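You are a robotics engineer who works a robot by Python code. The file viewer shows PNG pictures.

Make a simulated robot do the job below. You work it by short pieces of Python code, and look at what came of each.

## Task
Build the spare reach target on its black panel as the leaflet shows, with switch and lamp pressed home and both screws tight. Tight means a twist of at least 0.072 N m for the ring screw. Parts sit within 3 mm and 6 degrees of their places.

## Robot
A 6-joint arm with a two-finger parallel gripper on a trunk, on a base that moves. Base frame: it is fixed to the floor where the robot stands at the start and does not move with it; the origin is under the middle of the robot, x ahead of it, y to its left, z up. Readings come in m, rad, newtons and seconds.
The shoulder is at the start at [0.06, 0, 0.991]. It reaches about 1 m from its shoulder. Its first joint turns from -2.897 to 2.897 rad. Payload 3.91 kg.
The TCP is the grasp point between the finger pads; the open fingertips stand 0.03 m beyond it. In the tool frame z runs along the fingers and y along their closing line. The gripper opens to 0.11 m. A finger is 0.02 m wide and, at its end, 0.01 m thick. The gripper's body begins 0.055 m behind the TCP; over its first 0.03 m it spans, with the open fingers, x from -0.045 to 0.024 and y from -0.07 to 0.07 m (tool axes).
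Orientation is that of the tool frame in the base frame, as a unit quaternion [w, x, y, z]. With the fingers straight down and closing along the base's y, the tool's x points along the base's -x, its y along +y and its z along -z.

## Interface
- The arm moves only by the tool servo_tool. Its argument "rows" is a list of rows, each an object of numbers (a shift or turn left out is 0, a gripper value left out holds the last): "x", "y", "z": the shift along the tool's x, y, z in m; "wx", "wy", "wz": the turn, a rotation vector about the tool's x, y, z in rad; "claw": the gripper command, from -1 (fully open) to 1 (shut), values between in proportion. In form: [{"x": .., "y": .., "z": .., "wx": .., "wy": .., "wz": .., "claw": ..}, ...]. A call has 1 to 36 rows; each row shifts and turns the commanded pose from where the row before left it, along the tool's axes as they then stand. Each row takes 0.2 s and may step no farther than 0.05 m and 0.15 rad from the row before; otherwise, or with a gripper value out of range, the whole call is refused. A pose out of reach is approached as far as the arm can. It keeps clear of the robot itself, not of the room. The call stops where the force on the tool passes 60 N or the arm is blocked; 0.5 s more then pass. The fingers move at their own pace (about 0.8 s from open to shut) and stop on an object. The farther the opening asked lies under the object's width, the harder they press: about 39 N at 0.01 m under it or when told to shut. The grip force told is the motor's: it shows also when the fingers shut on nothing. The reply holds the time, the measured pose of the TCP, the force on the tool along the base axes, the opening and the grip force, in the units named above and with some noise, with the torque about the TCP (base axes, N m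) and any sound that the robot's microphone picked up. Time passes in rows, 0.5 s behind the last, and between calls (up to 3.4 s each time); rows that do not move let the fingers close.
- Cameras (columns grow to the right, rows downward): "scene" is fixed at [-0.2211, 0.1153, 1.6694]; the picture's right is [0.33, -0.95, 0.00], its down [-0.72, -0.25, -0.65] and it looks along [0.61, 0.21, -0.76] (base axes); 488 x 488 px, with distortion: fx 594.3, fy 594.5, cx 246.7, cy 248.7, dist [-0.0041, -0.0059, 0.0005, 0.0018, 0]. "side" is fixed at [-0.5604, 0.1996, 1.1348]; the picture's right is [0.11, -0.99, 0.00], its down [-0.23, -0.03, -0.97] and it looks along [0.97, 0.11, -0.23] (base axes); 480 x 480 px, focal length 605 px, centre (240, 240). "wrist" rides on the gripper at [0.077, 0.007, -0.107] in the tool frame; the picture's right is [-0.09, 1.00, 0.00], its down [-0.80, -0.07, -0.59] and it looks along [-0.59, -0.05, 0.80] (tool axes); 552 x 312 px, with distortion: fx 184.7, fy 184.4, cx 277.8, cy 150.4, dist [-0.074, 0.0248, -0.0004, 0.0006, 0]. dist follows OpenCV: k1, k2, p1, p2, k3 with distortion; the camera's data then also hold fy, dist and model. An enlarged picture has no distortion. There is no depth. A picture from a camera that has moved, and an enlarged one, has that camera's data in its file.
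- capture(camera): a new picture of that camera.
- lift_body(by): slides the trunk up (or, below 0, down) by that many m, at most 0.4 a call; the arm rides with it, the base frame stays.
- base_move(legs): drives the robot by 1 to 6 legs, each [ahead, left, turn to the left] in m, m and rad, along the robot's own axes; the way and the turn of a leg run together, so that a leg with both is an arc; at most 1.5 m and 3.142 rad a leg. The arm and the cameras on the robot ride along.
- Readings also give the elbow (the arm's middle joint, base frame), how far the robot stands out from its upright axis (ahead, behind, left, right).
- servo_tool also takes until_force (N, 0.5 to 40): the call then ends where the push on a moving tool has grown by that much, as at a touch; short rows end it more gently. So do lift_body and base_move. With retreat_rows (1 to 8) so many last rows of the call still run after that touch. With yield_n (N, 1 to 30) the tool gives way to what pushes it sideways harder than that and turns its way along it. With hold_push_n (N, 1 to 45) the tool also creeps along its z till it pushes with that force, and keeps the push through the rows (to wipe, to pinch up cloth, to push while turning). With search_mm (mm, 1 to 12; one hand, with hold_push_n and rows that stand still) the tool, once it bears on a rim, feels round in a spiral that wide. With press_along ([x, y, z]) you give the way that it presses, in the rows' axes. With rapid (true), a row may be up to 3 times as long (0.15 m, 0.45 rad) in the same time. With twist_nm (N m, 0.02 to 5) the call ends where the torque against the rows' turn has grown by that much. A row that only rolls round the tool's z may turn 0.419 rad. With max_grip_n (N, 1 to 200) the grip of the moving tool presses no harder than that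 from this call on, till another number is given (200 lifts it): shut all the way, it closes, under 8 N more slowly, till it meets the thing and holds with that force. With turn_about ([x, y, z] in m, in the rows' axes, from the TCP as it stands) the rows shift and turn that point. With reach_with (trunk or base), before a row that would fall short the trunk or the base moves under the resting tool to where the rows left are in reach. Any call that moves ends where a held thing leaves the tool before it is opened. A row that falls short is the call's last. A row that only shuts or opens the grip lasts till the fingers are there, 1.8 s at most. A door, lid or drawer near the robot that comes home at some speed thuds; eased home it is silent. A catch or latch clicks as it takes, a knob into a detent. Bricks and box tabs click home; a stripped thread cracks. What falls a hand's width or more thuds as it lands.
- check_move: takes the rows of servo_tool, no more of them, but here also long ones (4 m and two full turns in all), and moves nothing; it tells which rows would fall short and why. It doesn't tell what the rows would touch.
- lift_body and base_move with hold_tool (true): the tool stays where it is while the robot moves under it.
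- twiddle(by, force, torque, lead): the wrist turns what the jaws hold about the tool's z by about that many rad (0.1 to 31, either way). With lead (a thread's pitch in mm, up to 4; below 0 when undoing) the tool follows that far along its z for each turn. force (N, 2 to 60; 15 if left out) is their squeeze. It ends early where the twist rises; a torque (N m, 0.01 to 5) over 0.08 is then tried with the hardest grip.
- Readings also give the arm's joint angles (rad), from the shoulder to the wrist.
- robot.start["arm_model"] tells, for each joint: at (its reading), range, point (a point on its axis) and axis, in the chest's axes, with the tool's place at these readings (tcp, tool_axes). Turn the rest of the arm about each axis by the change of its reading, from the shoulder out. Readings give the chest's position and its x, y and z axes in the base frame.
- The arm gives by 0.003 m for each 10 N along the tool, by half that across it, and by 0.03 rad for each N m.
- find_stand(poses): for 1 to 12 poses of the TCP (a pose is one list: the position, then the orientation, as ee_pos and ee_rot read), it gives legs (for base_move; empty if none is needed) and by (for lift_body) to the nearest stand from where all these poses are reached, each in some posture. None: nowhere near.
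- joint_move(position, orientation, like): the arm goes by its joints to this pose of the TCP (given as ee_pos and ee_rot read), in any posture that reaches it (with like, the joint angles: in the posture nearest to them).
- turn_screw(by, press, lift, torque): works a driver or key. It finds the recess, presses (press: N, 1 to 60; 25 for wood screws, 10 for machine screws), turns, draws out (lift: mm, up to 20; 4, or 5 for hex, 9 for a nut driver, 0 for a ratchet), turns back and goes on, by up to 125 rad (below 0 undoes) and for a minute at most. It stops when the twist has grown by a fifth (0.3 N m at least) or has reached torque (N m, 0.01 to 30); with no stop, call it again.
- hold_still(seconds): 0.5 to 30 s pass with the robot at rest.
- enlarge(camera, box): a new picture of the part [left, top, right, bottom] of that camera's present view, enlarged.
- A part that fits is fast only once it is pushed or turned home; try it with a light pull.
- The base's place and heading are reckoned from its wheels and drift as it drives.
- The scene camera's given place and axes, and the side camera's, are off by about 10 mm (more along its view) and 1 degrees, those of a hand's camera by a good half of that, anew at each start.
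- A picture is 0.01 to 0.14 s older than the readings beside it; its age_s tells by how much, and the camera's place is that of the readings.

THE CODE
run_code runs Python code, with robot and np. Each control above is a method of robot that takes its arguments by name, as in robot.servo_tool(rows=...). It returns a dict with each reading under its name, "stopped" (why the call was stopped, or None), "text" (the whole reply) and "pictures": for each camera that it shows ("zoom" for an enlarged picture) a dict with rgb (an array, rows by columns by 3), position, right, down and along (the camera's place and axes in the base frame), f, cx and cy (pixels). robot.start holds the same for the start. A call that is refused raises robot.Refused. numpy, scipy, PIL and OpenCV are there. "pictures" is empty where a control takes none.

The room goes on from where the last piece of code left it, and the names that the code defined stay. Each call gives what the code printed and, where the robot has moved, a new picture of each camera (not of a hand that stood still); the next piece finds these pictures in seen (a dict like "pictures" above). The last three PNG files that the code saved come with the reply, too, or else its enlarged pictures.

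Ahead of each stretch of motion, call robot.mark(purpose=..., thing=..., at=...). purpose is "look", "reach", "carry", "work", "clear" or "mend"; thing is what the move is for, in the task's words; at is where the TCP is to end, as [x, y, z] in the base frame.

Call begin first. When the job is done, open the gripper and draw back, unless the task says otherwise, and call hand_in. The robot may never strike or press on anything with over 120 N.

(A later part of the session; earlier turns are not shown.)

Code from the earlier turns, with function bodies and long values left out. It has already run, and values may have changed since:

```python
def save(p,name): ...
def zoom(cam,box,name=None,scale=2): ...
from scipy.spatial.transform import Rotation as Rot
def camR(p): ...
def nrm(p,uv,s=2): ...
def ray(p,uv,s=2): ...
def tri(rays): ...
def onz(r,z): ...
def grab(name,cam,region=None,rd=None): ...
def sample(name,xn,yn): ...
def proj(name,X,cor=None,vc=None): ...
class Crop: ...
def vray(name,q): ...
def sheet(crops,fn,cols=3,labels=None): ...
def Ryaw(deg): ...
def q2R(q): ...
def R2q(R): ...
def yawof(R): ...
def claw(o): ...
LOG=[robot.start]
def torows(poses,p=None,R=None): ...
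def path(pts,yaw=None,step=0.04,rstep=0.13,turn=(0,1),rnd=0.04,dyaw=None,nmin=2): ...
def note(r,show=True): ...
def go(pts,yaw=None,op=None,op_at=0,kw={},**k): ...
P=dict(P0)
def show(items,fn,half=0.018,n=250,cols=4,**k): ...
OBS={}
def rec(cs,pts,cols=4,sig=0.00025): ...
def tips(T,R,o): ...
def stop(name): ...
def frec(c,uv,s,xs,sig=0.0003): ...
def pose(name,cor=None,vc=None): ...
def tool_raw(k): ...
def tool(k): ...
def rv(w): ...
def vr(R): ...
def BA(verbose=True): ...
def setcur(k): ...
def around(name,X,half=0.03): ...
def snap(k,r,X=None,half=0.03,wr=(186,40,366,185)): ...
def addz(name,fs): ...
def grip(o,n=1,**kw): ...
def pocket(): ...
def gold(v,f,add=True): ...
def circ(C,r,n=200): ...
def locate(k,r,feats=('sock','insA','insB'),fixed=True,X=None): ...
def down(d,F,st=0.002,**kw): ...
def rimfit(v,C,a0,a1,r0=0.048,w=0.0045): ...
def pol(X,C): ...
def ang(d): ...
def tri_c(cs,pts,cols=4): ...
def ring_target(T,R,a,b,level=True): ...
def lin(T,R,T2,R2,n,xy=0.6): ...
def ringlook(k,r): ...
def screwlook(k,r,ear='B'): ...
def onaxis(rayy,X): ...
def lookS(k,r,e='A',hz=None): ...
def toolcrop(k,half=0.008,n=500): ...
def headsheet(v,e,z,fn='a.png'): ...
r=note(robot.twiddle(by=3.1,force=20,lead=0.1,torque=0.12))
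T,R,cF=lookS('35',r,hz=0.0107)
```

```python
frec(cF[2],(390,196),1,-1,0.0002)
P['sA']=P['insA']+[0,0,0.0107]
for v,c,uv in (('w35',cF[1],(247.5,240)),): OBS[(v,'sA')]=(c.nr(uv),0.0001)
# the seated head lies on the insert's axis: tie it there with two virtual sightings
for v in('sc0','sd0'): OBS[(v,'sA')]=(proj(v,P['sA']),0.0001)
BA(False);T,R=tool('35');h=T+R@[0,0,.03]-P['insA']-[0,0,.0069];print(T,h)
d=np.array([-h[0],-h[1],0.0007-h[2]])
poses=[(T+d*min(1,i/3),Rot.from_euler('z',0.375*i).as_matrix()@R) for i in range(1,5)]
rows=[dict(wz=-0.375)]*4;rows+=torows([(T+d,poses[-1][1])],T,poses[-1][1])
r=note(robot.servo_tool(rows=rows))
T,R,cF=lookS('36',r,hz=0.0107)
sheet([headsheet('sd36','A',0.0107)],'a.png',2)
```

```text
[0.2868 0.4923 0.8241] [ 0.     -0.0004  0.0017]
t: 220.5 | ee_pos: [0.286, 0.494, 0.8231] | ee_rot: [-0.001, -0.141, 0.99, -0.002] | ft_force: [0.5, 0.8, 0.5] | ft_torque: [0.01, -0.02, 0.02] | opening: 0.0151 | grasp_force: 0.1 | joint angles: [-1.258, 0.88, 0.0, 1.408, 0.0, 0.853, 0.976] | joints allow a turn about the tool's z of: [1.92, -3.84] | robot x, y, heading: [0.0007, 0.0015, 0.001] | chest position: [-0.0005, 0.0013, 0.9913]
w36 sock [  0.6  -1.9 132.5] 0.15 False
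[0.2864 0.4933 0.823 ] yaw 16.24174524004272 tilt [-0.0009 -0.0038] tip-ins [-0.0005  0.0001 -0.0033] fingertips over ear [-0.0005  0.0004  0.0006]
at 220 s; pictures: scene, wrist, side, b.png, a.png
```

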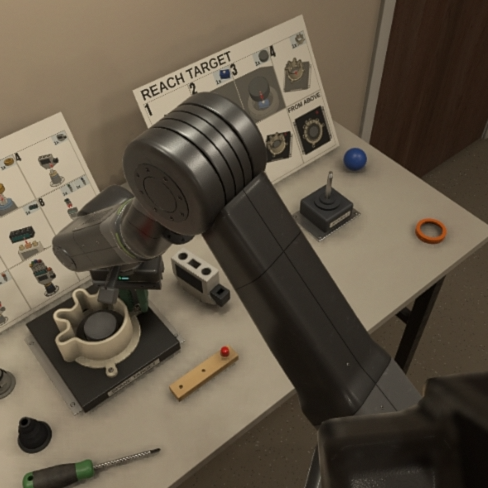

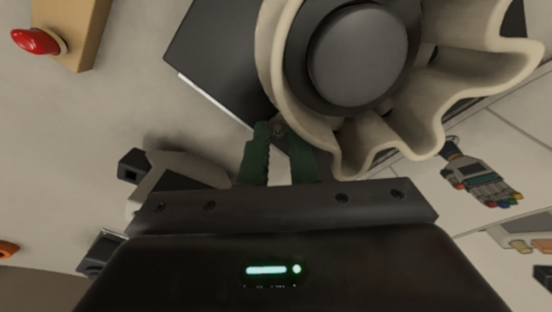

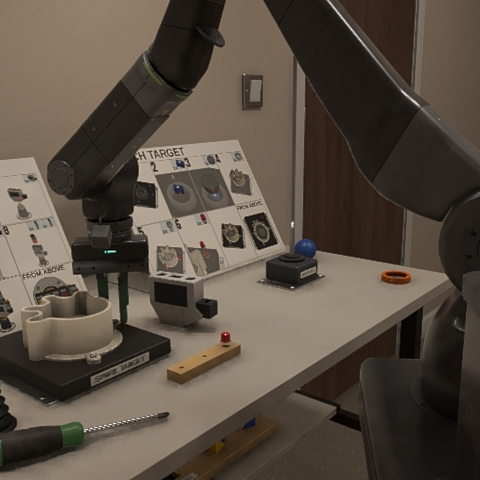

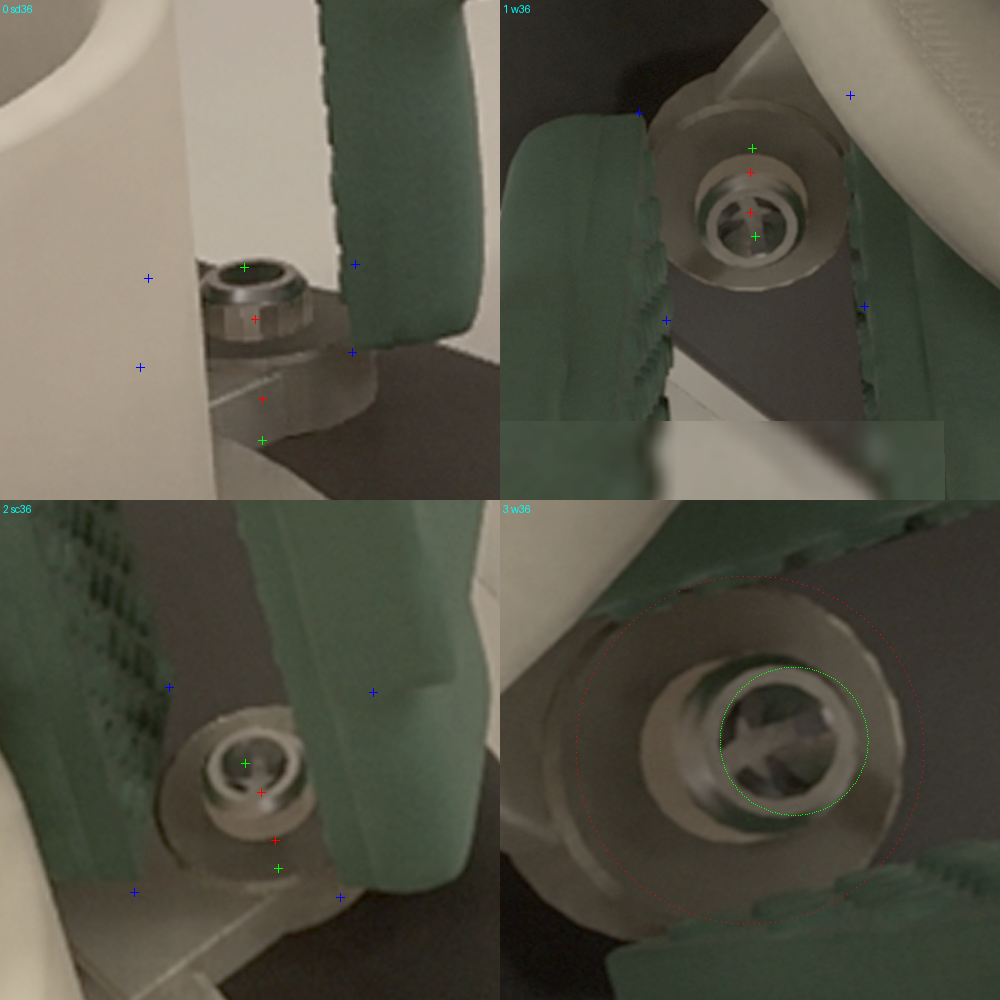

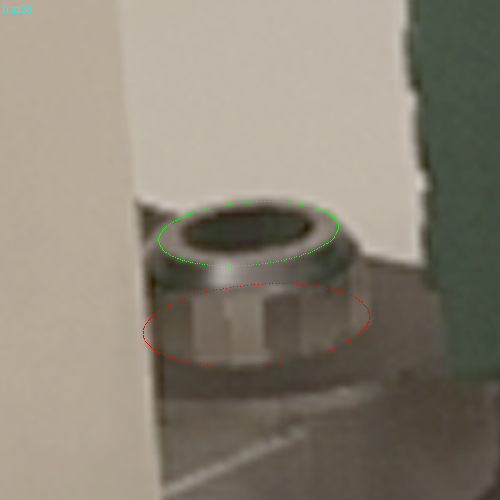

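```python
frec(cF[0],(352,349),-1,1,0.0002);OBS[('w36','sA')]=(cF[1].nr((252,229)),0.0001);BA(False);T,R=tool('36');print(T+R@[0,0,.03]-P['insA']-[0,0,.0069])
r=grip(0,max_grip_n=200)
r=note(robot.servo_tool(rows=[dict(wz=0.05)]*20,twist_nm=0.1));print(r['stopped'])
T,R,cF=lookS('37',r,hz=0.0107)
sheet([Crop(v,P['sA'],0.006,330,True,gain=1.8) for v in('w36','sc36','w35','w37','sc37','w34')],'a.png',3)
```

```text
[0.     0.0004 0.0007]
t: 221.2 | ee_pos: [0.2859, 0.4922, 0.8245] | ee_rot: [-0.001, -0.141, 0.99, -0.003] | ft_force: [0.3, -0.6, 0.5] | mean force: [-0.21, -0.26, 0.12] | ft_torque: [-0.02, -0.02, -0.03] | opening: 0.0077 | grasp_force: 38.8 | joint angles: [-1.258, 0.878, 0.0, 1.41, 0.0, 0.855, 0.976] | joints allow a turn about the tool's z of: [1.92, -3.84] | robot x, y, heading: [0.0007, 0.0015, 0.001] | chest position: [-0.0005, 0.0013, 0.9913]
t: 225.3 | ee_pos: [0.2872, 0.493, 0.824] | ee_rot: [0.0, 0.05, 0.999, 0.001] | ft_force: [-1.6, -0.1, 0.3] | ft_torque: [0.02, 0.1, -0.01] | opening: 0.007 | grasp_force: 38.8 | joint angles: [-1.257, 0.876, 0.0, 1.412, 0.003, 0.852, 1.354] | joints allow a turn about the tool's z of: [1.571, -4.363] | robot x, y, heading: [0.0007, 0.0015, 0.001] | chest position: [-0.0006, 0.0014, 0.9912] | stopped in row 9: the torque grew by the amount asked; the commanded pose is now the measured one
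stopped in row 9: the torque grew by the amount asked; the commanded pose is now the measured one
w37 sock [-17.6  32.5  79.8] 0.09 False
[0.2867 0.4927 0.8242] yaw -5.691552131779513 tilt [-0.0019  0.0009] tip-ins [-0.0003 -0.0003 -0.0021] fingertips over ear [-0.0001 -0.0001  0.0018]
at 225 s; pictures: scene, wrist, side, b.png, a.png
```

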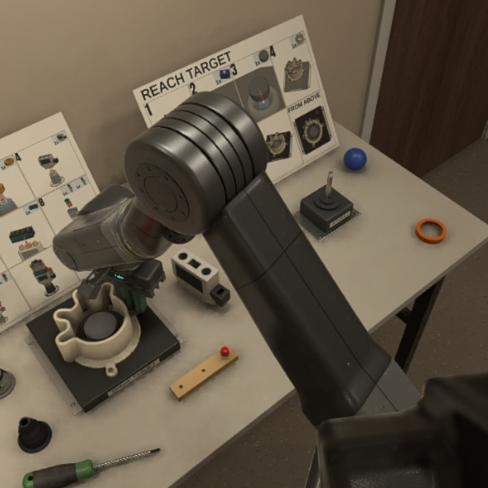

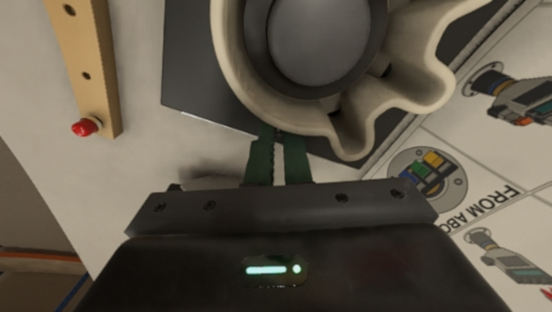

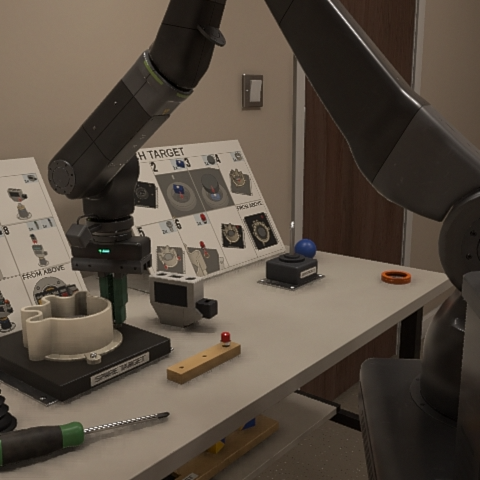

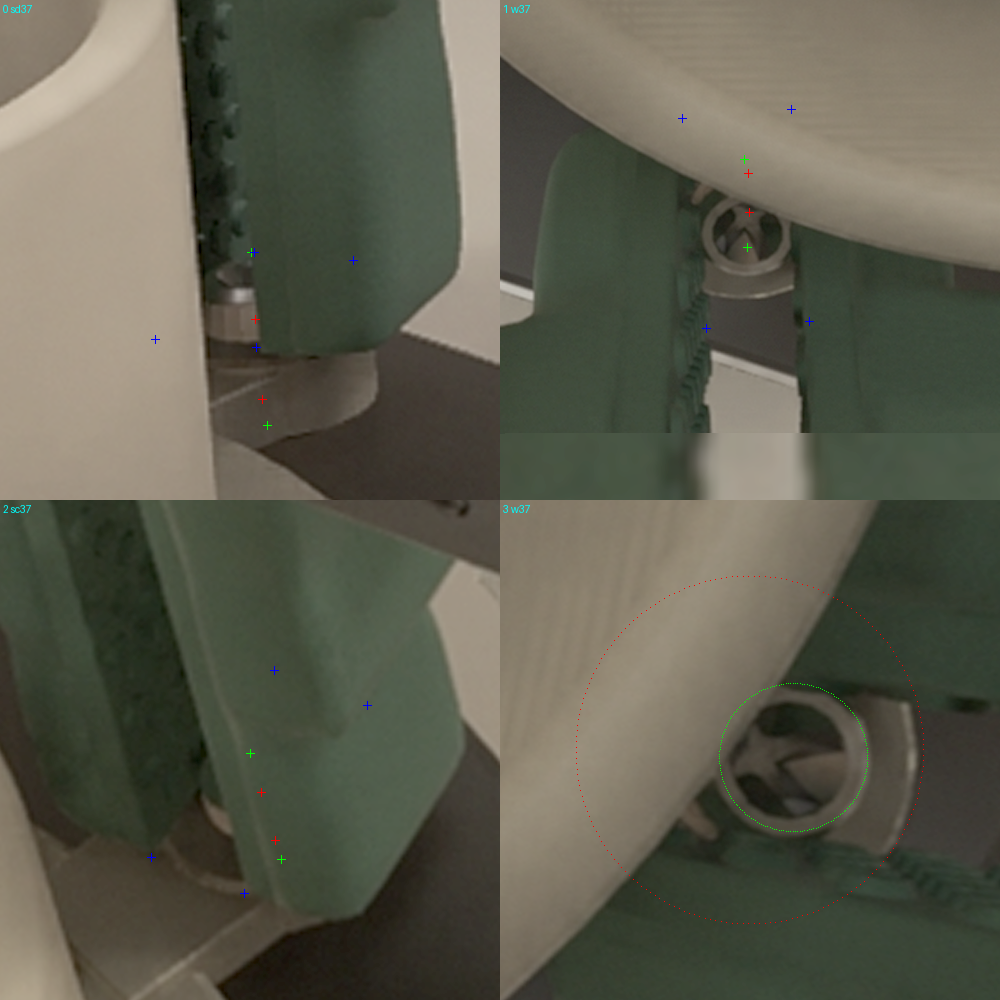

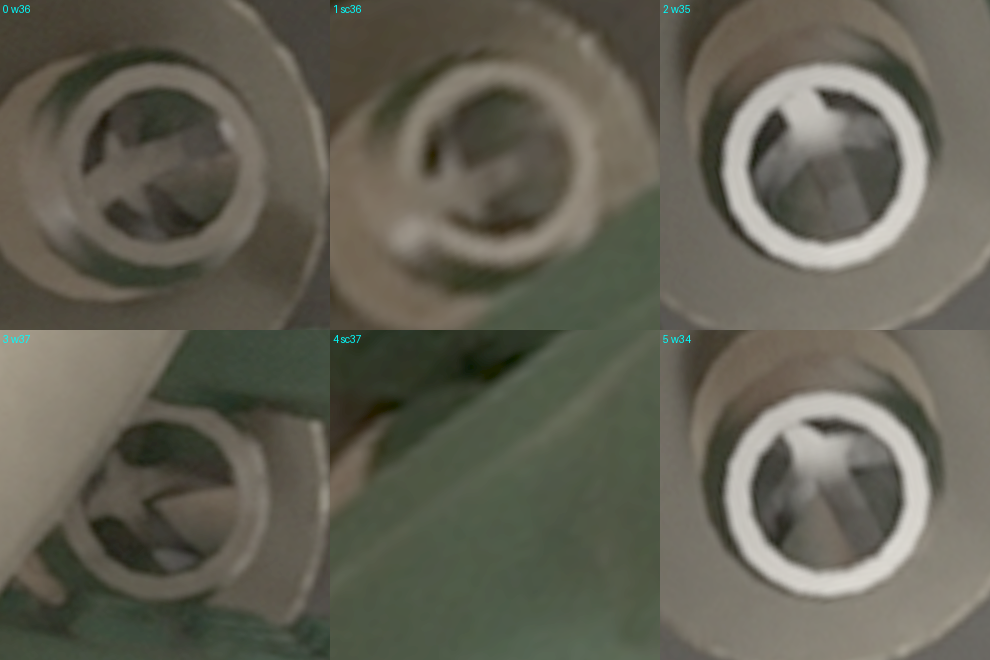

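```python
fr=[l['ft_torque'][2] for l in LOG if l['grasp_force']<1];print('free torque z',np.mean(fr),np.std(fr),len(fr))
r=note(robot.servo_tool(rows=[dict(wz=0.03)]*2))
tq=[r['ft_torque'][2]]
for i in range(5):
    r=note(robot.hold_still(seconds=0.5),show=(i==0));tq.append(r['ft_torque'][2])
print(tq,np.mean(tq),r['t'])
```

```text
free torque z 0.0004347826086956524 0.027422342662993874 23
t: 225.9 | ee_pos: [0.2873, 0.493, 0.8241] | ee_rot: [-0.003, 0.073, 0.997, 0.0] | ft_force: [-2.9, 2.0, -0.9] | ft_torque: [0.07, 0.03, 0.13] | opening: 0.007 | grasp_force: 38.9 | joint angles: [-1.255, 0.876, 0.0, 1.41, 0.007, 0.853, 1.398] | joints allow a turn about the tool's z of: [1.571, -4.363] | robot x, y, heading: [0.0007, 0.0015, 0.001] | chest position: [-0.0006, 0.0015, 0.9913]
t: 226.4 | ee_pos: [0.2874, 0.493, 0.8241] | ee_rot: [-0.003, 0.074, 0.997, 0.0] | ft_force: [-2.1, 0.4, 0.3] | mean force: [-1.88, 0.6, 0.31] | ft_torque: [0.02, 0.05, 0.05] | opening: 0.007 | grasp_force: 39.0 | joint angles: [-1.255, 0.876, 0.0, 1.41, 0.007, 0.855, 1.401] | robot x, y, heading: [0.0007, 0.0015, 0.001] | chest position: [-0.0006, 0.0014, 0.9913]
[0.13, 0.05, 0.07, 0.03, 0.05, 0.03] 0.06 228.4
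at 228 s; pictures: scene, wrist, side
```

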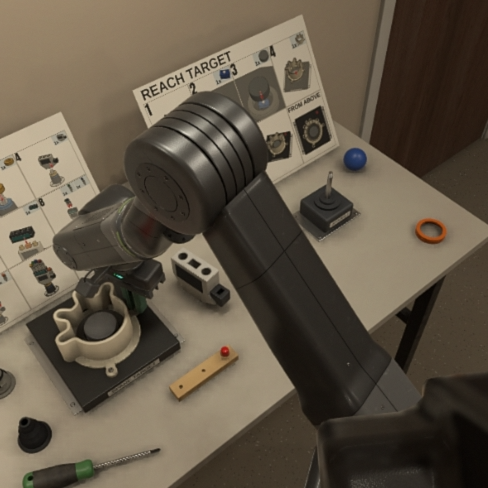

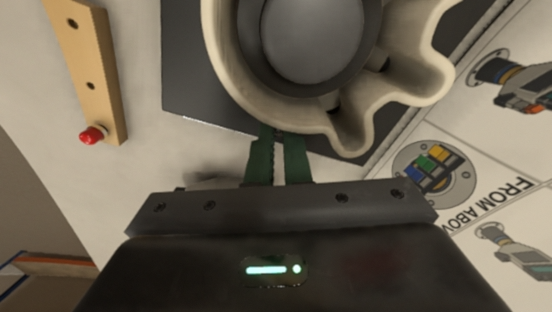

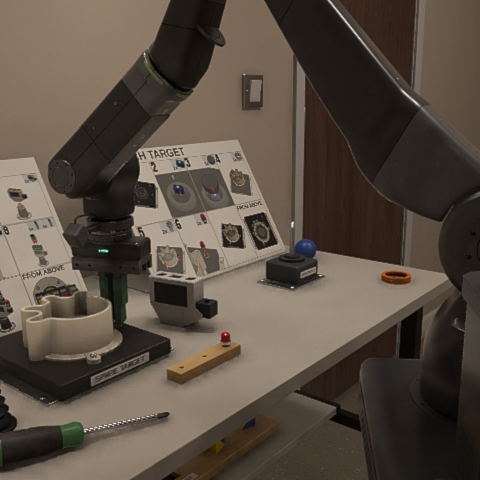

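```python
def stroke(n,w=0.045,z=0.00005):
    out=[]
    for i in range(n):
        r=note(robot.servo_tool(rows=[dict(wz=w,z=z)]),show=False)
        out.append([r['t'],r['ft_torque'][2],*r['ft_force'],r['opening'],r['joint angles'][6]])
        if 'heard' in r: print(r['heard']);break
    out=np.array(out);print(out);print('mean twist',out[:,1].mean(),'mean force',out[:,2:5].mean(0));return r
r=stroke(8)
T,R,cF=lookS('38',r,hz=0.0107)
sheet([Crop(v,P['sA'],0.006,330,True,gain=1.8) for v in('w36','w37','w38')],'a.png',3)
```

```text
[[228.9      0.12    -1.5      0.4      2.2      0.007    1.454 ]
 [229.4      0.12     0.9      0.4      2.       0.007    1.496 ]
 [229.8      0.08    -1.5     -0.1      1.6      0.0069   1.538 ]
 [230.2      0.06    -0.9      0.2      1.6      0.0069   1.585 ]
 [230.7      0.1      0.6      0.7      2.2      0.0074   1.628 ]
 [231.2      0.06     1.2      1.9      3.2      0.0074   1.681 ]
 [231.6      0.07    -0.4     -0.2      2.9      0.0074   1.724 ]
 [232.       0.       0.2     -0.8      2.7      0.0074   1.768 ]]
mean twist 0.07625 mean force [-0.175   0.3125  2.3   ]
w38 sock [ 0.4  0.1 90.7] 0.53 False
[0.2872 0.4929 0.8236] yaw -29.2819940301085 tilt [-0.0023 -0.0041] tip-ins [ 0.0001 -0.0002 -0.0027] fingertips over ear [ 0.0004 -0.0001  0.0012]
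at 232 s; pictures: scene, wrist, side, b.png, a.png
```

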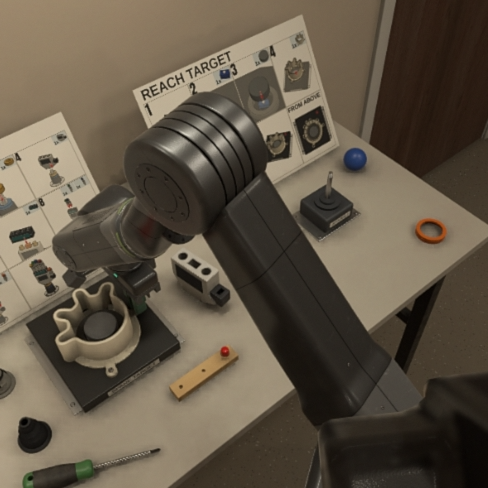

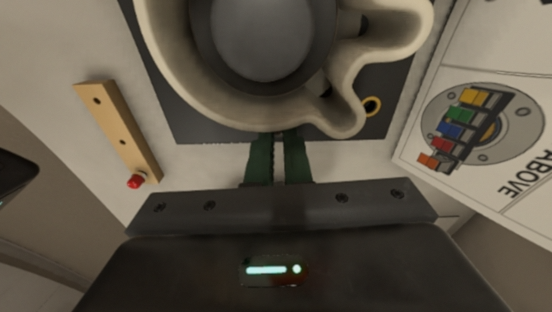

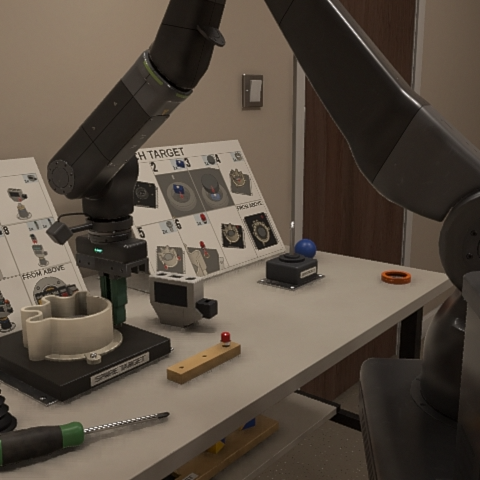

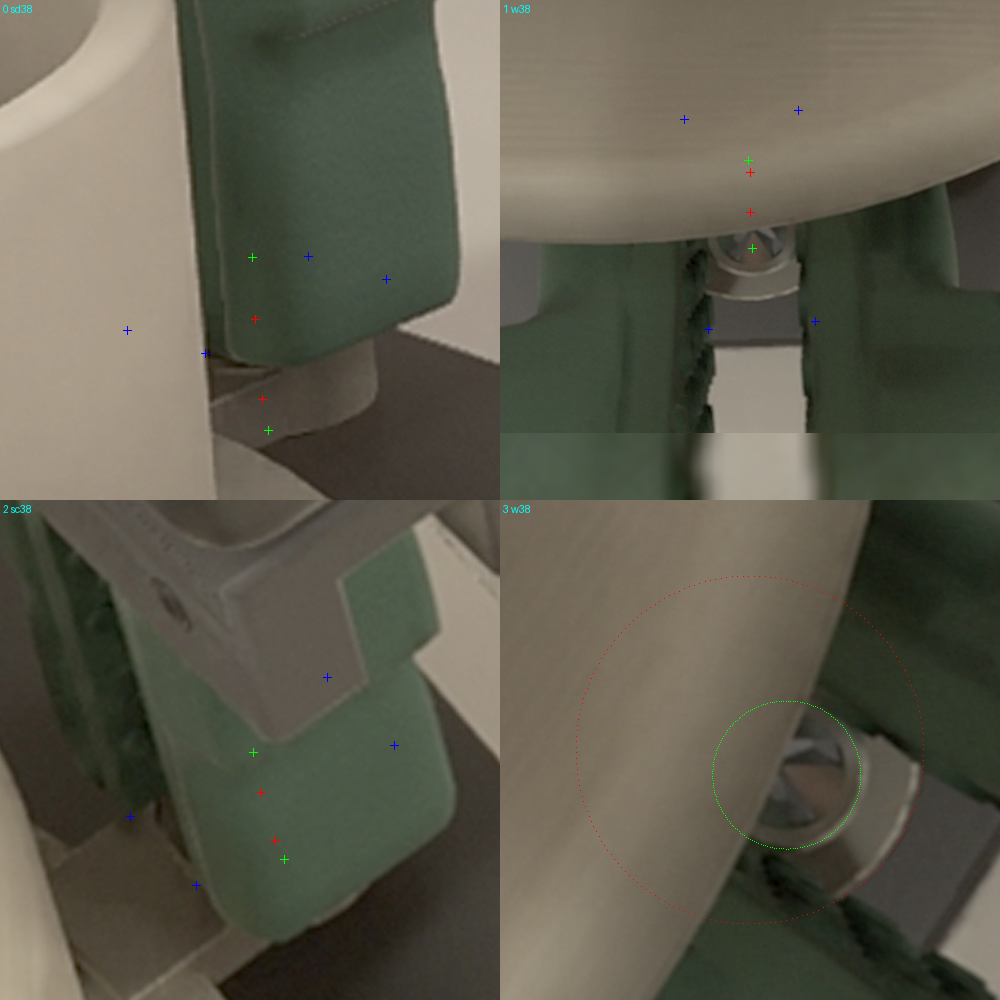

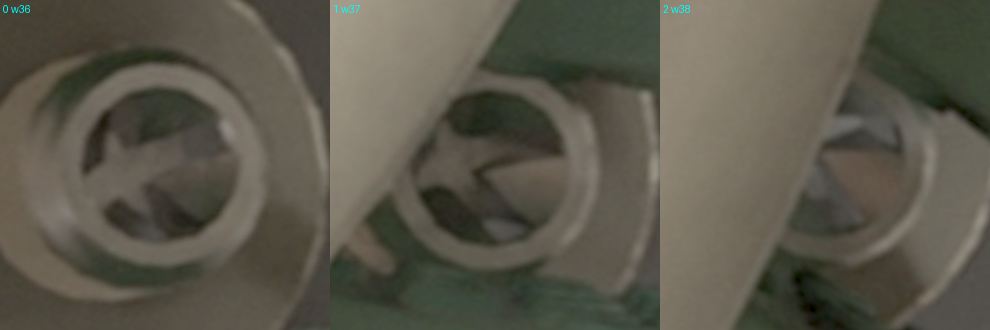

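```python
r=note(robot.servo_tool(rows=[dict(wz=0.14,z=-0.0004)]+[dict(wz=0.14)]*4,twist_nm=0.11));print(r['stopped'])
T,R,cF=lookS('39',r,hz=0.0107)
sheet([Crop(v,P['sA'],0.006,330,True,gain=1.8) for v in('w35','w38','w39')],'a.png',3)
```

```text
t: 233.3 | ee_pos: [0.287, 0.4929, 0.8242] | ee_rot: [0.0, 0.419, 0.908, 0.0] | ft_force: [-1.5, -1.0, 0.0] | ft_torque: [0.01, 0.1, -0.03] | opening: 0.0073 | grasp_force: 38.9 | joint angles: [-1.257, 0.876, 0.0, 1.412, 0.005, 0.853, 2.119] | joints allow a turn about the tool's z of: [0.873, -5.061] | robot x, y, heading: [0.0007, 0.0015, 0.001] | chest position: [-0.0006, 0.0014, 0.9913] | stopped in row 3: the torque grew by the amount asked; the commanded pose is now the measured one
stopped in row 3: the torque grew by the amount asked; the commanded pose is now the measured one
w39 sock [ 0.7 -7.7 90.8] 1.0 True
[0.287  0.4927 0.8243] yaw -49.60236890092671 tilt [-0.0043 -0.0012] tip-ins [-0.0002 -0.0002 -0.0021] fingertips over ear [ 0.0001 -0.0002  0.0018]
at 233 s; pictures: scene, wrist, side, b.png, a.png
```

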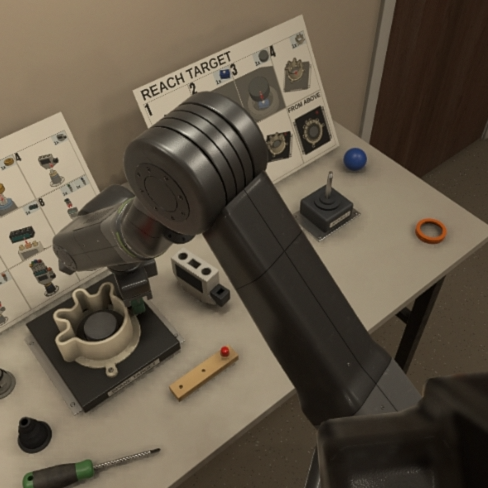

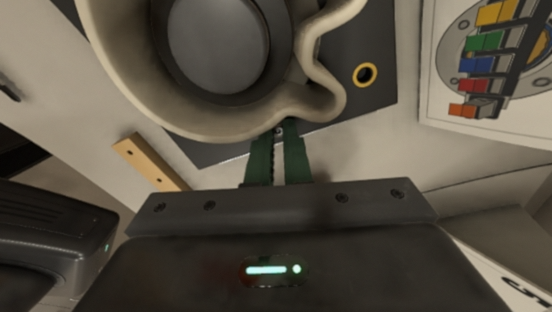

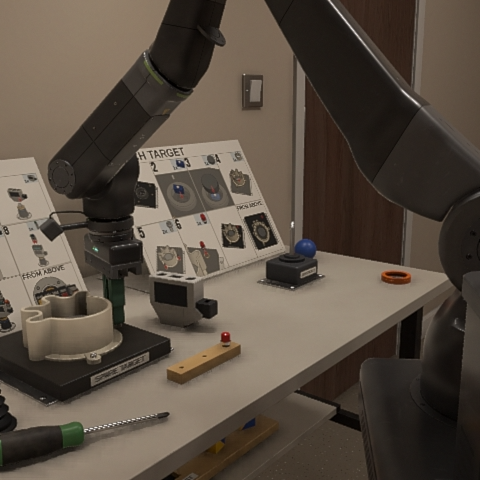

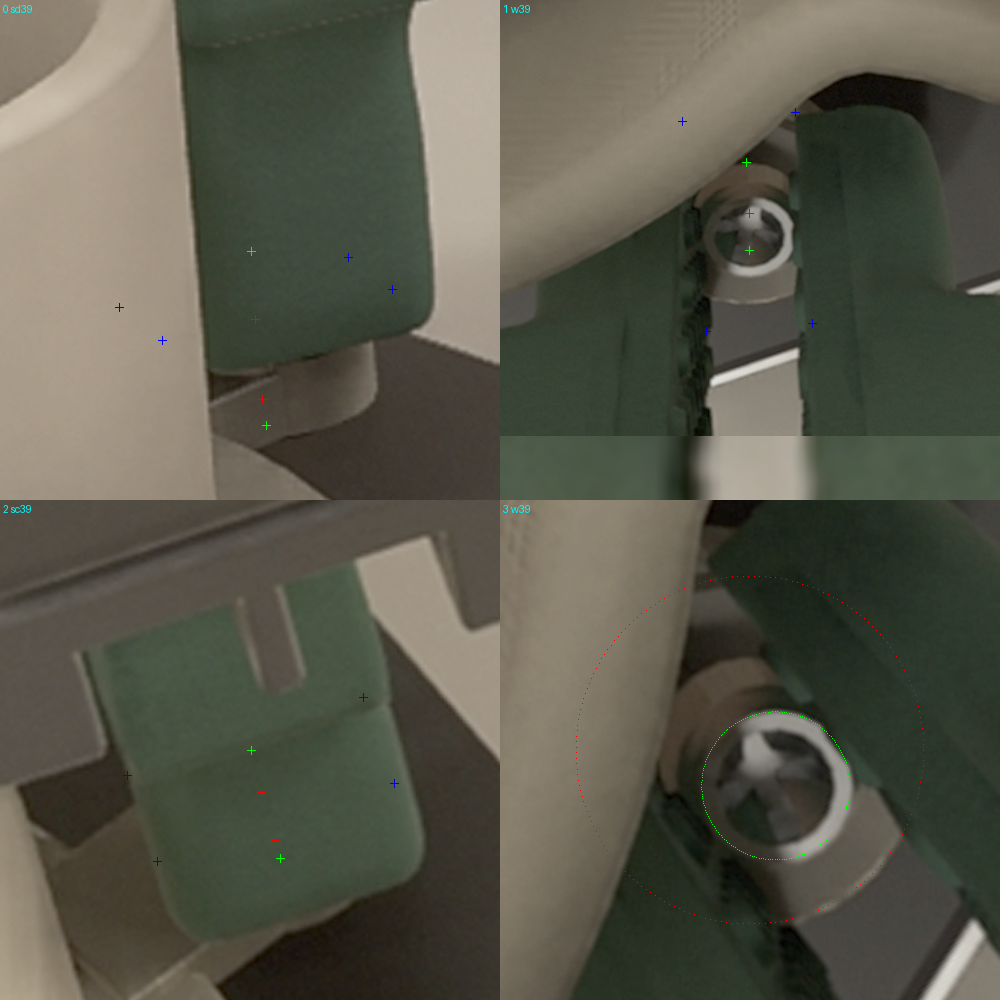

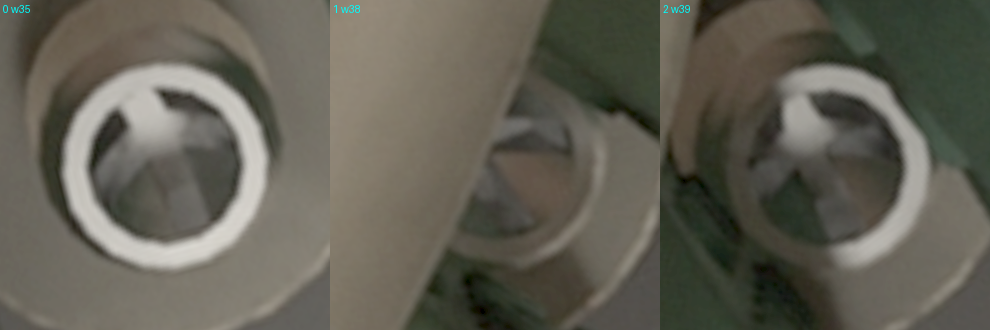

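```python
robot.mark(purpose='clear',thing='second ring screw',at=[float(T[0]),float(T[1]),0.845])
r=grip(0.015)
setcur('39');PK=np.mean([P['pk%d'%i] for i in(1,2,3,4)],0)
def arc(a,rad,z): return [PK[0]+rad*np.cos(np.radians(a)),PK[1]+rad*np.sin(np.radians(a)),z]
pts=[arc(-27.3,0.078,0.842)]+[arc(a,0.095,0.848) for a in(-45,-72,-99,-126)]+[arc(-142.5,0.080,0.845),arc(-142.5,0.0775,0.833)]
robot.mark(purpose='reach',thing='first ring screw',at=[float(P['insB'][0]),float(P['insB'][1]),0.8235])
r=go(pts,78,turn=(.06,.93),rnd=0.02,step=0.03,rstep=0.148)
T,R,cF=lookS('40',r,'B',hz=0.0115)
addz('w40',['sA']);P['sB']=P['insB']+[0,0,.0115]
cA=show([('w40','sA'),('w40','sB'),('sc40','sB')],'a.png',half=0.007,n=330,cols=3,gain=1.8,plane=True)
```

```text
t: 234.3 | ee_pos: [0.2871, 0.4931, 0.8239] | ee_rot: [-0.001, 0.418, 0.908, -0.001] | ft_force: [-0.1, -0.1, -0.6] | mean force: [-0.8, 0.11, -0.62] | ft_torque: [-0.03, 0.01, -0.03] | opening: 0.0154 | grasp_force: 0.0 | joint angles: [-1.257, 0.876, 0.0, 1.41, 0.003, 0.855, 2.119] | joints allow a turn about the tool's z of: [0.873, -5.061] | robot x, y, heading: [0.0007, 0.0015, 0.001] | chest position: [-0.0005, 0.0014, 0.9913]
t: 238.5 | ee_pos: [0.1571, 0.4801, 0.8323] | ee_rot: [0.001, -0.629, 0.777, -0.004] | ft_force: [-0.1, -0.7, 0.3] | ft_torque: [0.03, 0.01, 0.0] | opening: 0.0154 | grasp_force: 0.1 | joint angles: [-1.506, 0.784, 0.0, 1.581, -0.009, 0.778, 0.15] | joints allow a turn about the tool's z of: [2.793, -3.142] | robot x, y, heading: [0.0007, 0.0015, 0.001] | chest position: [0.0009, 0.0018, 0.9912]
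rows 20 cmd [0.1577 0.4807 0.833 ] err mm [-0.6028 -0.5892 -0.7   ] rot err [-0.005  -0.0066 -0.0003]
[0.1576 0.4802 0.8326] yaw 77.9527209910064 tilt [ 0.0069 -0.0054] tip-ins [-0.0009 -0.0018  0.0062] fingertips over ear [-0.0011 -0.0015  0.0101]
at 238 s; pictures: scene, wrist, side, b.png, a.png
```

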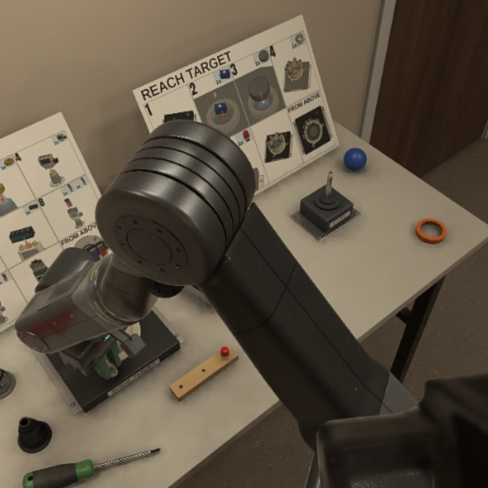

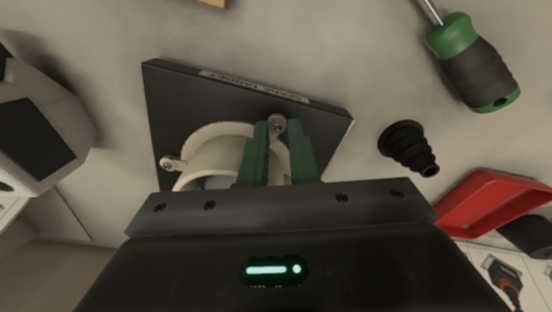

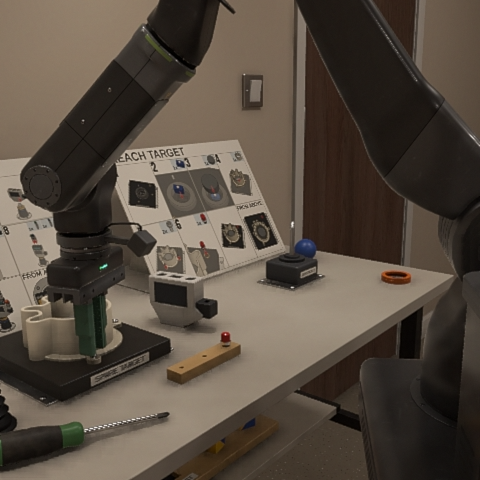

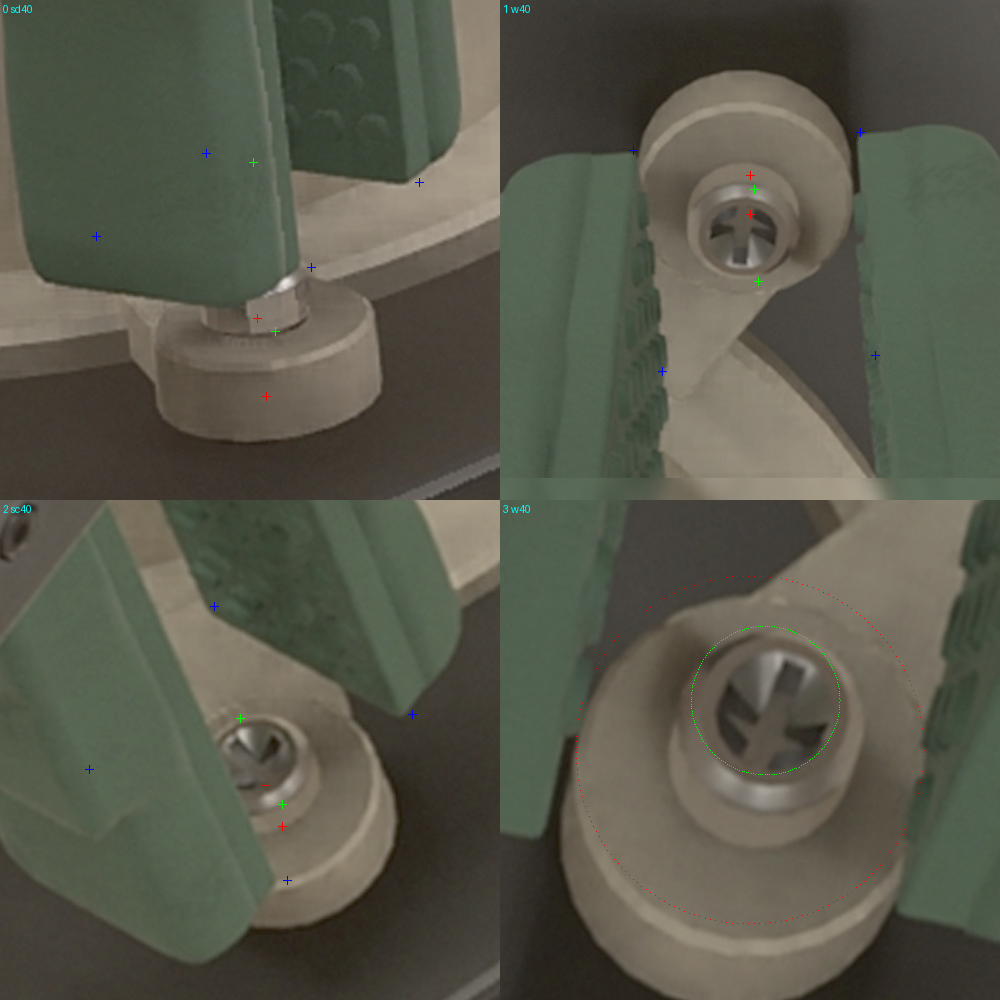

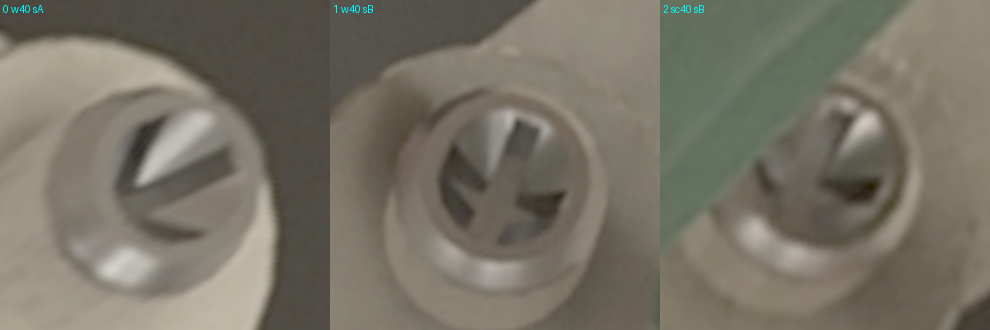

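```python
rec(cA,{0:(178,172,.6),1:(503,177,.4),2:(827,164,.5)},cols=3);OBS[('sd0','sB')]=(proj('sd0',P['sB']),0.0001)
frec(cF[0],(406,184),-1,1,.0002);frec(cF[2],(403,217),-1,1,.0002);BA(False);T,R=tool('40');print(T,R[:2,2])
t=P['insB']+[0,0,0.0069+0.0012+0.03]
r=note(robot.servo_tool(rows=lin(T,R,t,Ryaw(78),4),until_force=3))
T,R,cF=lookS('41',r,'B',hz=0.0115)
```

```text
[0.1573 0.4807 0.8325] [ 0.0066 -0.0053]
t: 239.6 | ee_pos: [0.158, 0.481, 0.8226] | ee_rot: [0.003, -0.63, 0.777, -0.001] | ft_force: [-0.8, -0.1, 0.0] | ft_torque: [0.01, 0.01, 0.02] | opening: 0.0154 | grasp_force: 0.0 | joint angles: [-1.503, 0.803, 0.0, 1.585, -0.003, 0.749, 0.145] | joints allow a turn about the tool's z of: [2.793, -3.142] | robot x, y, heading: [0.0007, 0.0015, 0.001] | chest position: [0.0009, 0.0018, 0.9912]
[0.1586 0.4815 0.823 ] yaw 77.9565399879287 tilt [0.003  0.0042] tip-ins [-0.     -0.0001 -0.0033] fingertips over ear [-0.0002  0.0001  0.0006]
at 240 s; pictures: scene, wrist, side, b.png
```

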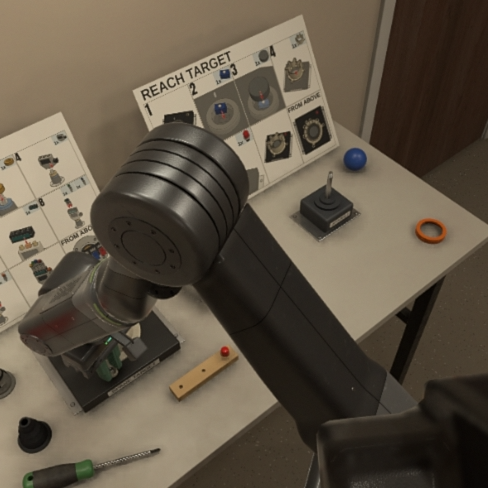

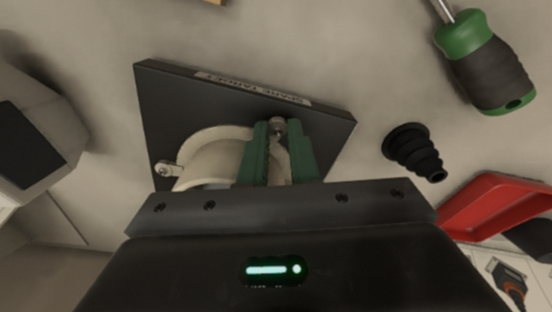

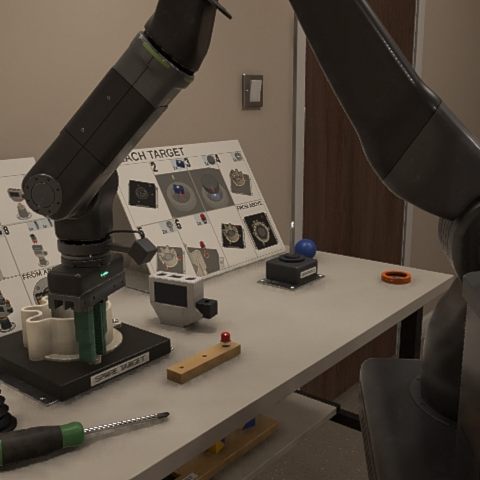

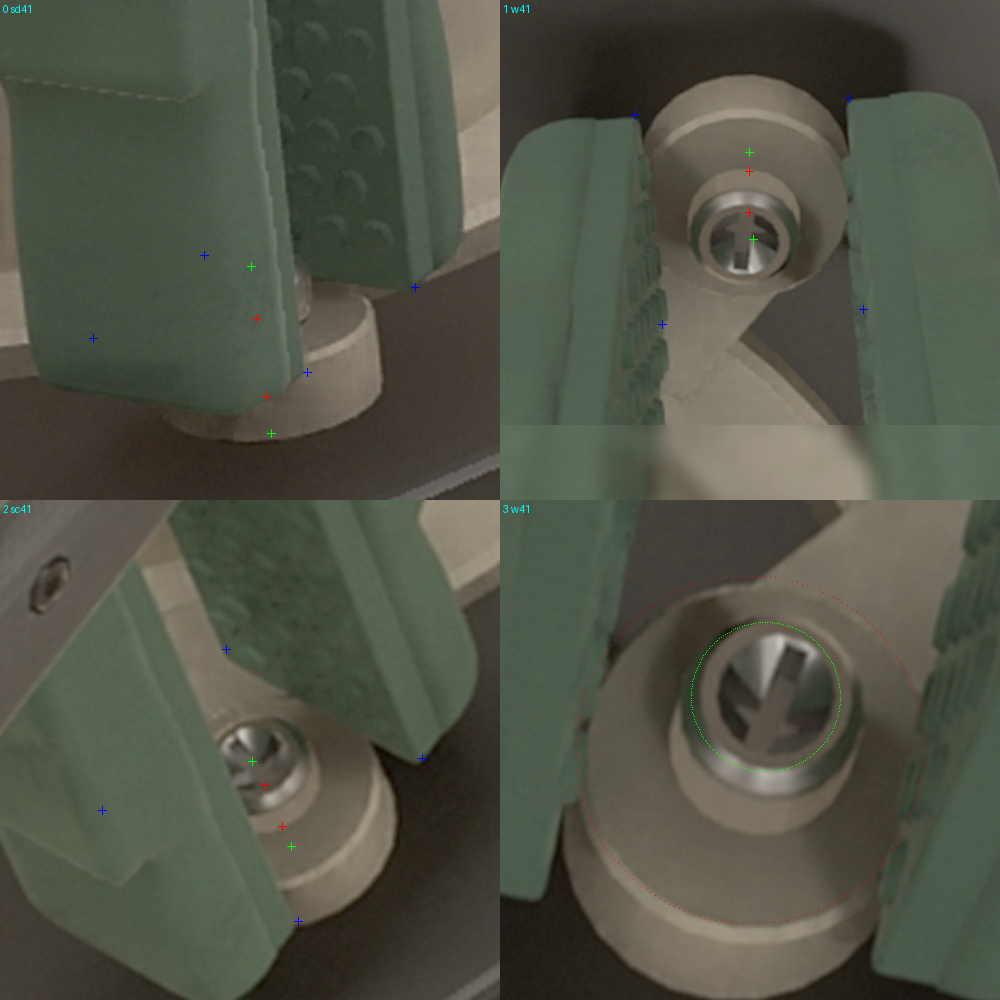

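```python
OBS[('w41','sB')]=(cF[1].nr((244.5,243)),0.0001);frec(cF[0],(409,290),-1,1,.0002);frec(cF[2],(414,265),-1,1,.0002);BA(False);T,R=tool('41');h=T+R@[0,0,.03]-P['insB']-[0,0,.0069];print(h)
robot.mark(purpose='work',thing='first ring screw',at=[float(P['insB'][0]),float(P['insB'][1]),0.8233])
rows=torows([(T+[-h[0]*.8,-h[1]*.8,0.001-h[2]],R)],T,R)+[dict(claw=1)]
r=note(robot.servo_tool(rows=rows,max_grip_n=200))
r=note(robot.servo_tool(rows=[dict(wz=0.15)]+[dict(wz=0.3)]*8+[dict(wz=0.15)],twist_nm=0.04));print(r['stopped'])
T,R,cF=lookS('42',r,'B',hz=0.0112)
```

```text
[-0.0007  0.0002  0.0004]
t: 240.5 | ee_pos: [0.1595, 0.4819, 0.8242] | ee_rot: [0.003, -0.629, 0.777, 0.004] | ft_force: [1.4, 0.4, 0.3] | ft_torque: [0.01, -0.06, 0.0] | opening: 0.0078 | grasp_force: 38.6 | joint angles: [-1.499, 0.799, 0.0, 1.588, 0.0, 0.742, 0.138] | joints allow a turn about the tool's z of: [2.793, -3.142] | robot x, y, heading: [0.0007, 0.0015, 0.001] | chest position: [0.0009, 0.0018, 0.9912]
t: 242.9 | ee_pos: [0.1596, 0.4819, 0.8239] | ee_rot: [-0.002, 0.62, 0.784, -0.001] | ft_force: [0.0, 0.4, -0.6] | ft_torque: [0.06, -0.02, 0.01] | opening: 0.0078 | grasp_force: 38.9 | joint angles: [-1.497, 0.801, 0.0, 1.581, 0.009, 0.756, 2.827] | joints allow a turn about the tool's z of: [0.175, -5.76] | robot x, y, heading: [0.0007, 0.0015, 0.001] | chest position: [0.0009, 0.0019, 0.9912]
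None
[0.1591 0.4819 0.8238] yaw -76.57270059574455 tilt [-0.0036  0.0013] tip-ins [-0.0003  0.0004 -0.0026] fingertips over ear [0.     0.0003 0.0013]
at 243 s; pictures: scene, wrist, side, b.png
```

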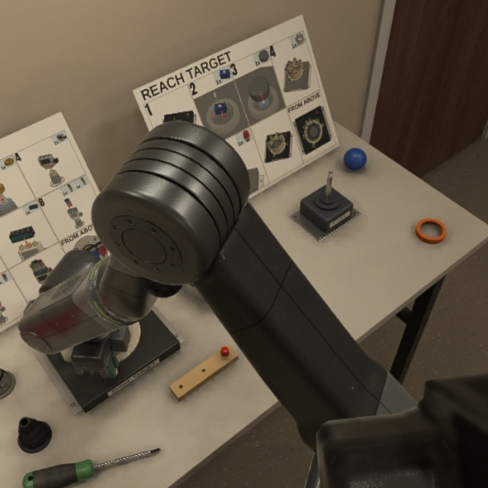

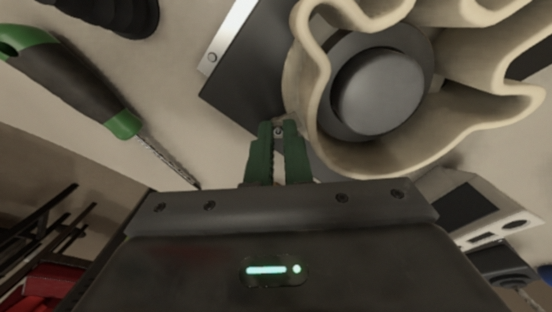

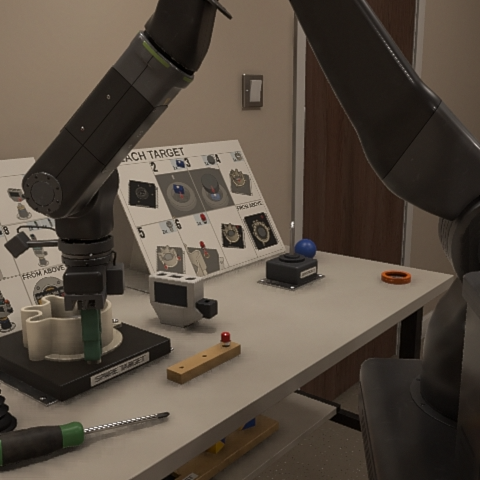

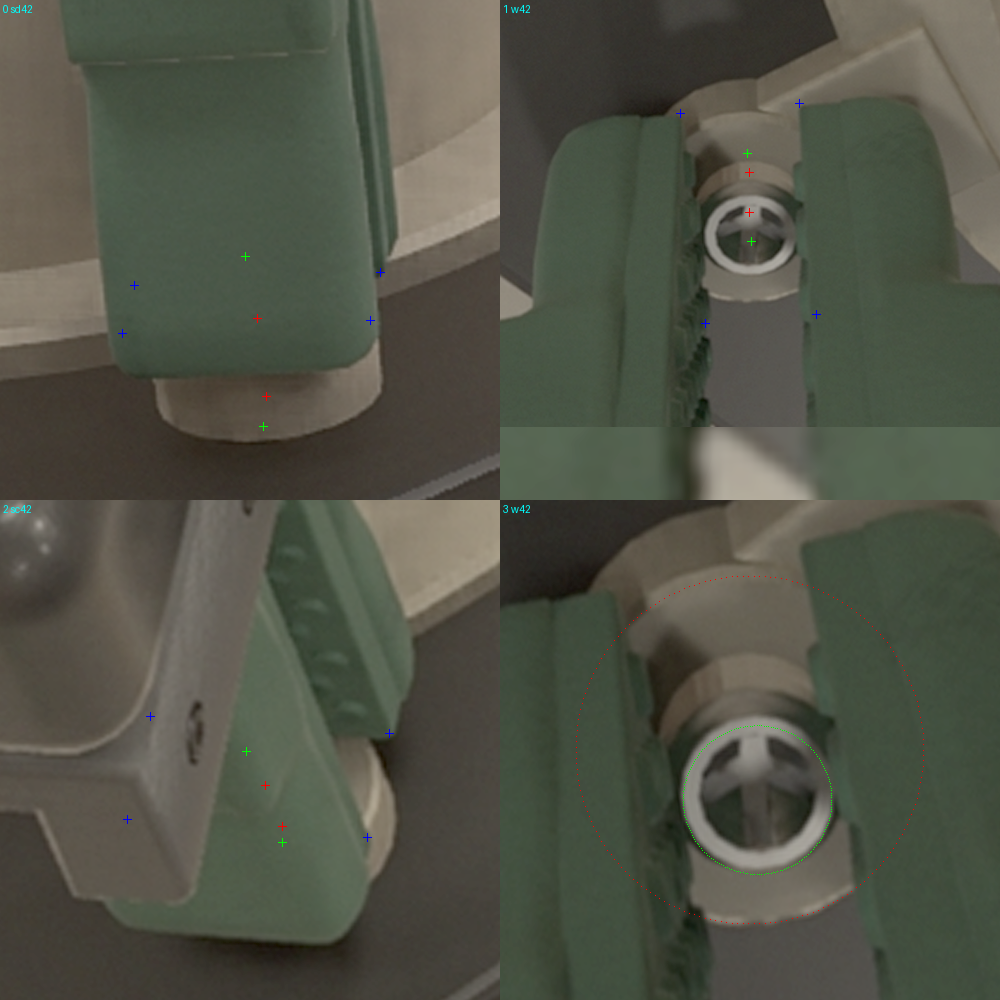

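```python
rows=[dict(claw=claw(0.0128))]+[dict(wz=-0.2)]+[dict(wz=-0.41)]*11+[dict(wz=-0.2),{},dict(claw=1)]
print(robot.check_move(rows=rows)['text'])
r=note(robot.servo_tool(rows=rows))
if not r['stopped']:
    r=note(robot.servo_tool(rows=[dict(wz=0.15)]+[dict(wz=0.3)]*6+[dict(wz=0.15)]*18,twist_nm=0.03));print(r['stopped'])
T,R,cF=lookS('43',r,'B',hz=0.0107)
```

```text
every row is in reach
t: 247.2 | ee_pos: [0.1596, 0.482, 0.8243] | ee_rot: [-0.003, 0.977, 0.215, -0.002] | ft_force: [-0.8, 1.7, -0.5] | mean force: [-0.35, 0.77, 0.16] | ft_torque: [0.07, 0.03, 0.02] | opening: 0.0073 | grasp_force: 39.2 | joint angles: [-1.497, 0.799, 0.0, 1.583, 0.005, 0.752, -2.082] | joints allow a turn about the tool's z of: [5.061, -0.873] | robot x, y, heading: [0.0007, 0.0015, 0.001] | chest position: [0.0009, 0.0019, 0.9912]
t: 251.5 | ee_pos: [0.1595, 0.4821, 0.824] | ee_rot: [-0.002, 0.046, 0.999, 0.0] | ft_force: [-0.9, 0.2, 0.0] | ft_torque: [0.07, 0.02, 0.0] | opening: 0.0072 | grasp_force: 39.0 | joint angles: [-1.497, 0.801, 0.0, 1.581, 0.005, 0.756, 1.588] | joints allow a turn about the tool's z of: [1.396, -4.538] | robot x, y, heading: [0.0007, 0.0015, 0.001] | chest position: [0.0009, 0.0019, 0.9912] | stopped in row 20: the torque grew by the amount asked; the commanded pose is now the measured one
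stopped in row 20: the torque grew by the amount asked; the commanded pose is now the measured one
[0.1589 0.4829 0.8244] yaw -5.260901346486624 tilt [-0.0027  0.0018] tip-ins [-0.0003  0.0012 -0.002 ] fingertips over ear [-0.0002  0.0014  0.0019]
at 252 s; pictures: scene, wrist, side, b.png
```

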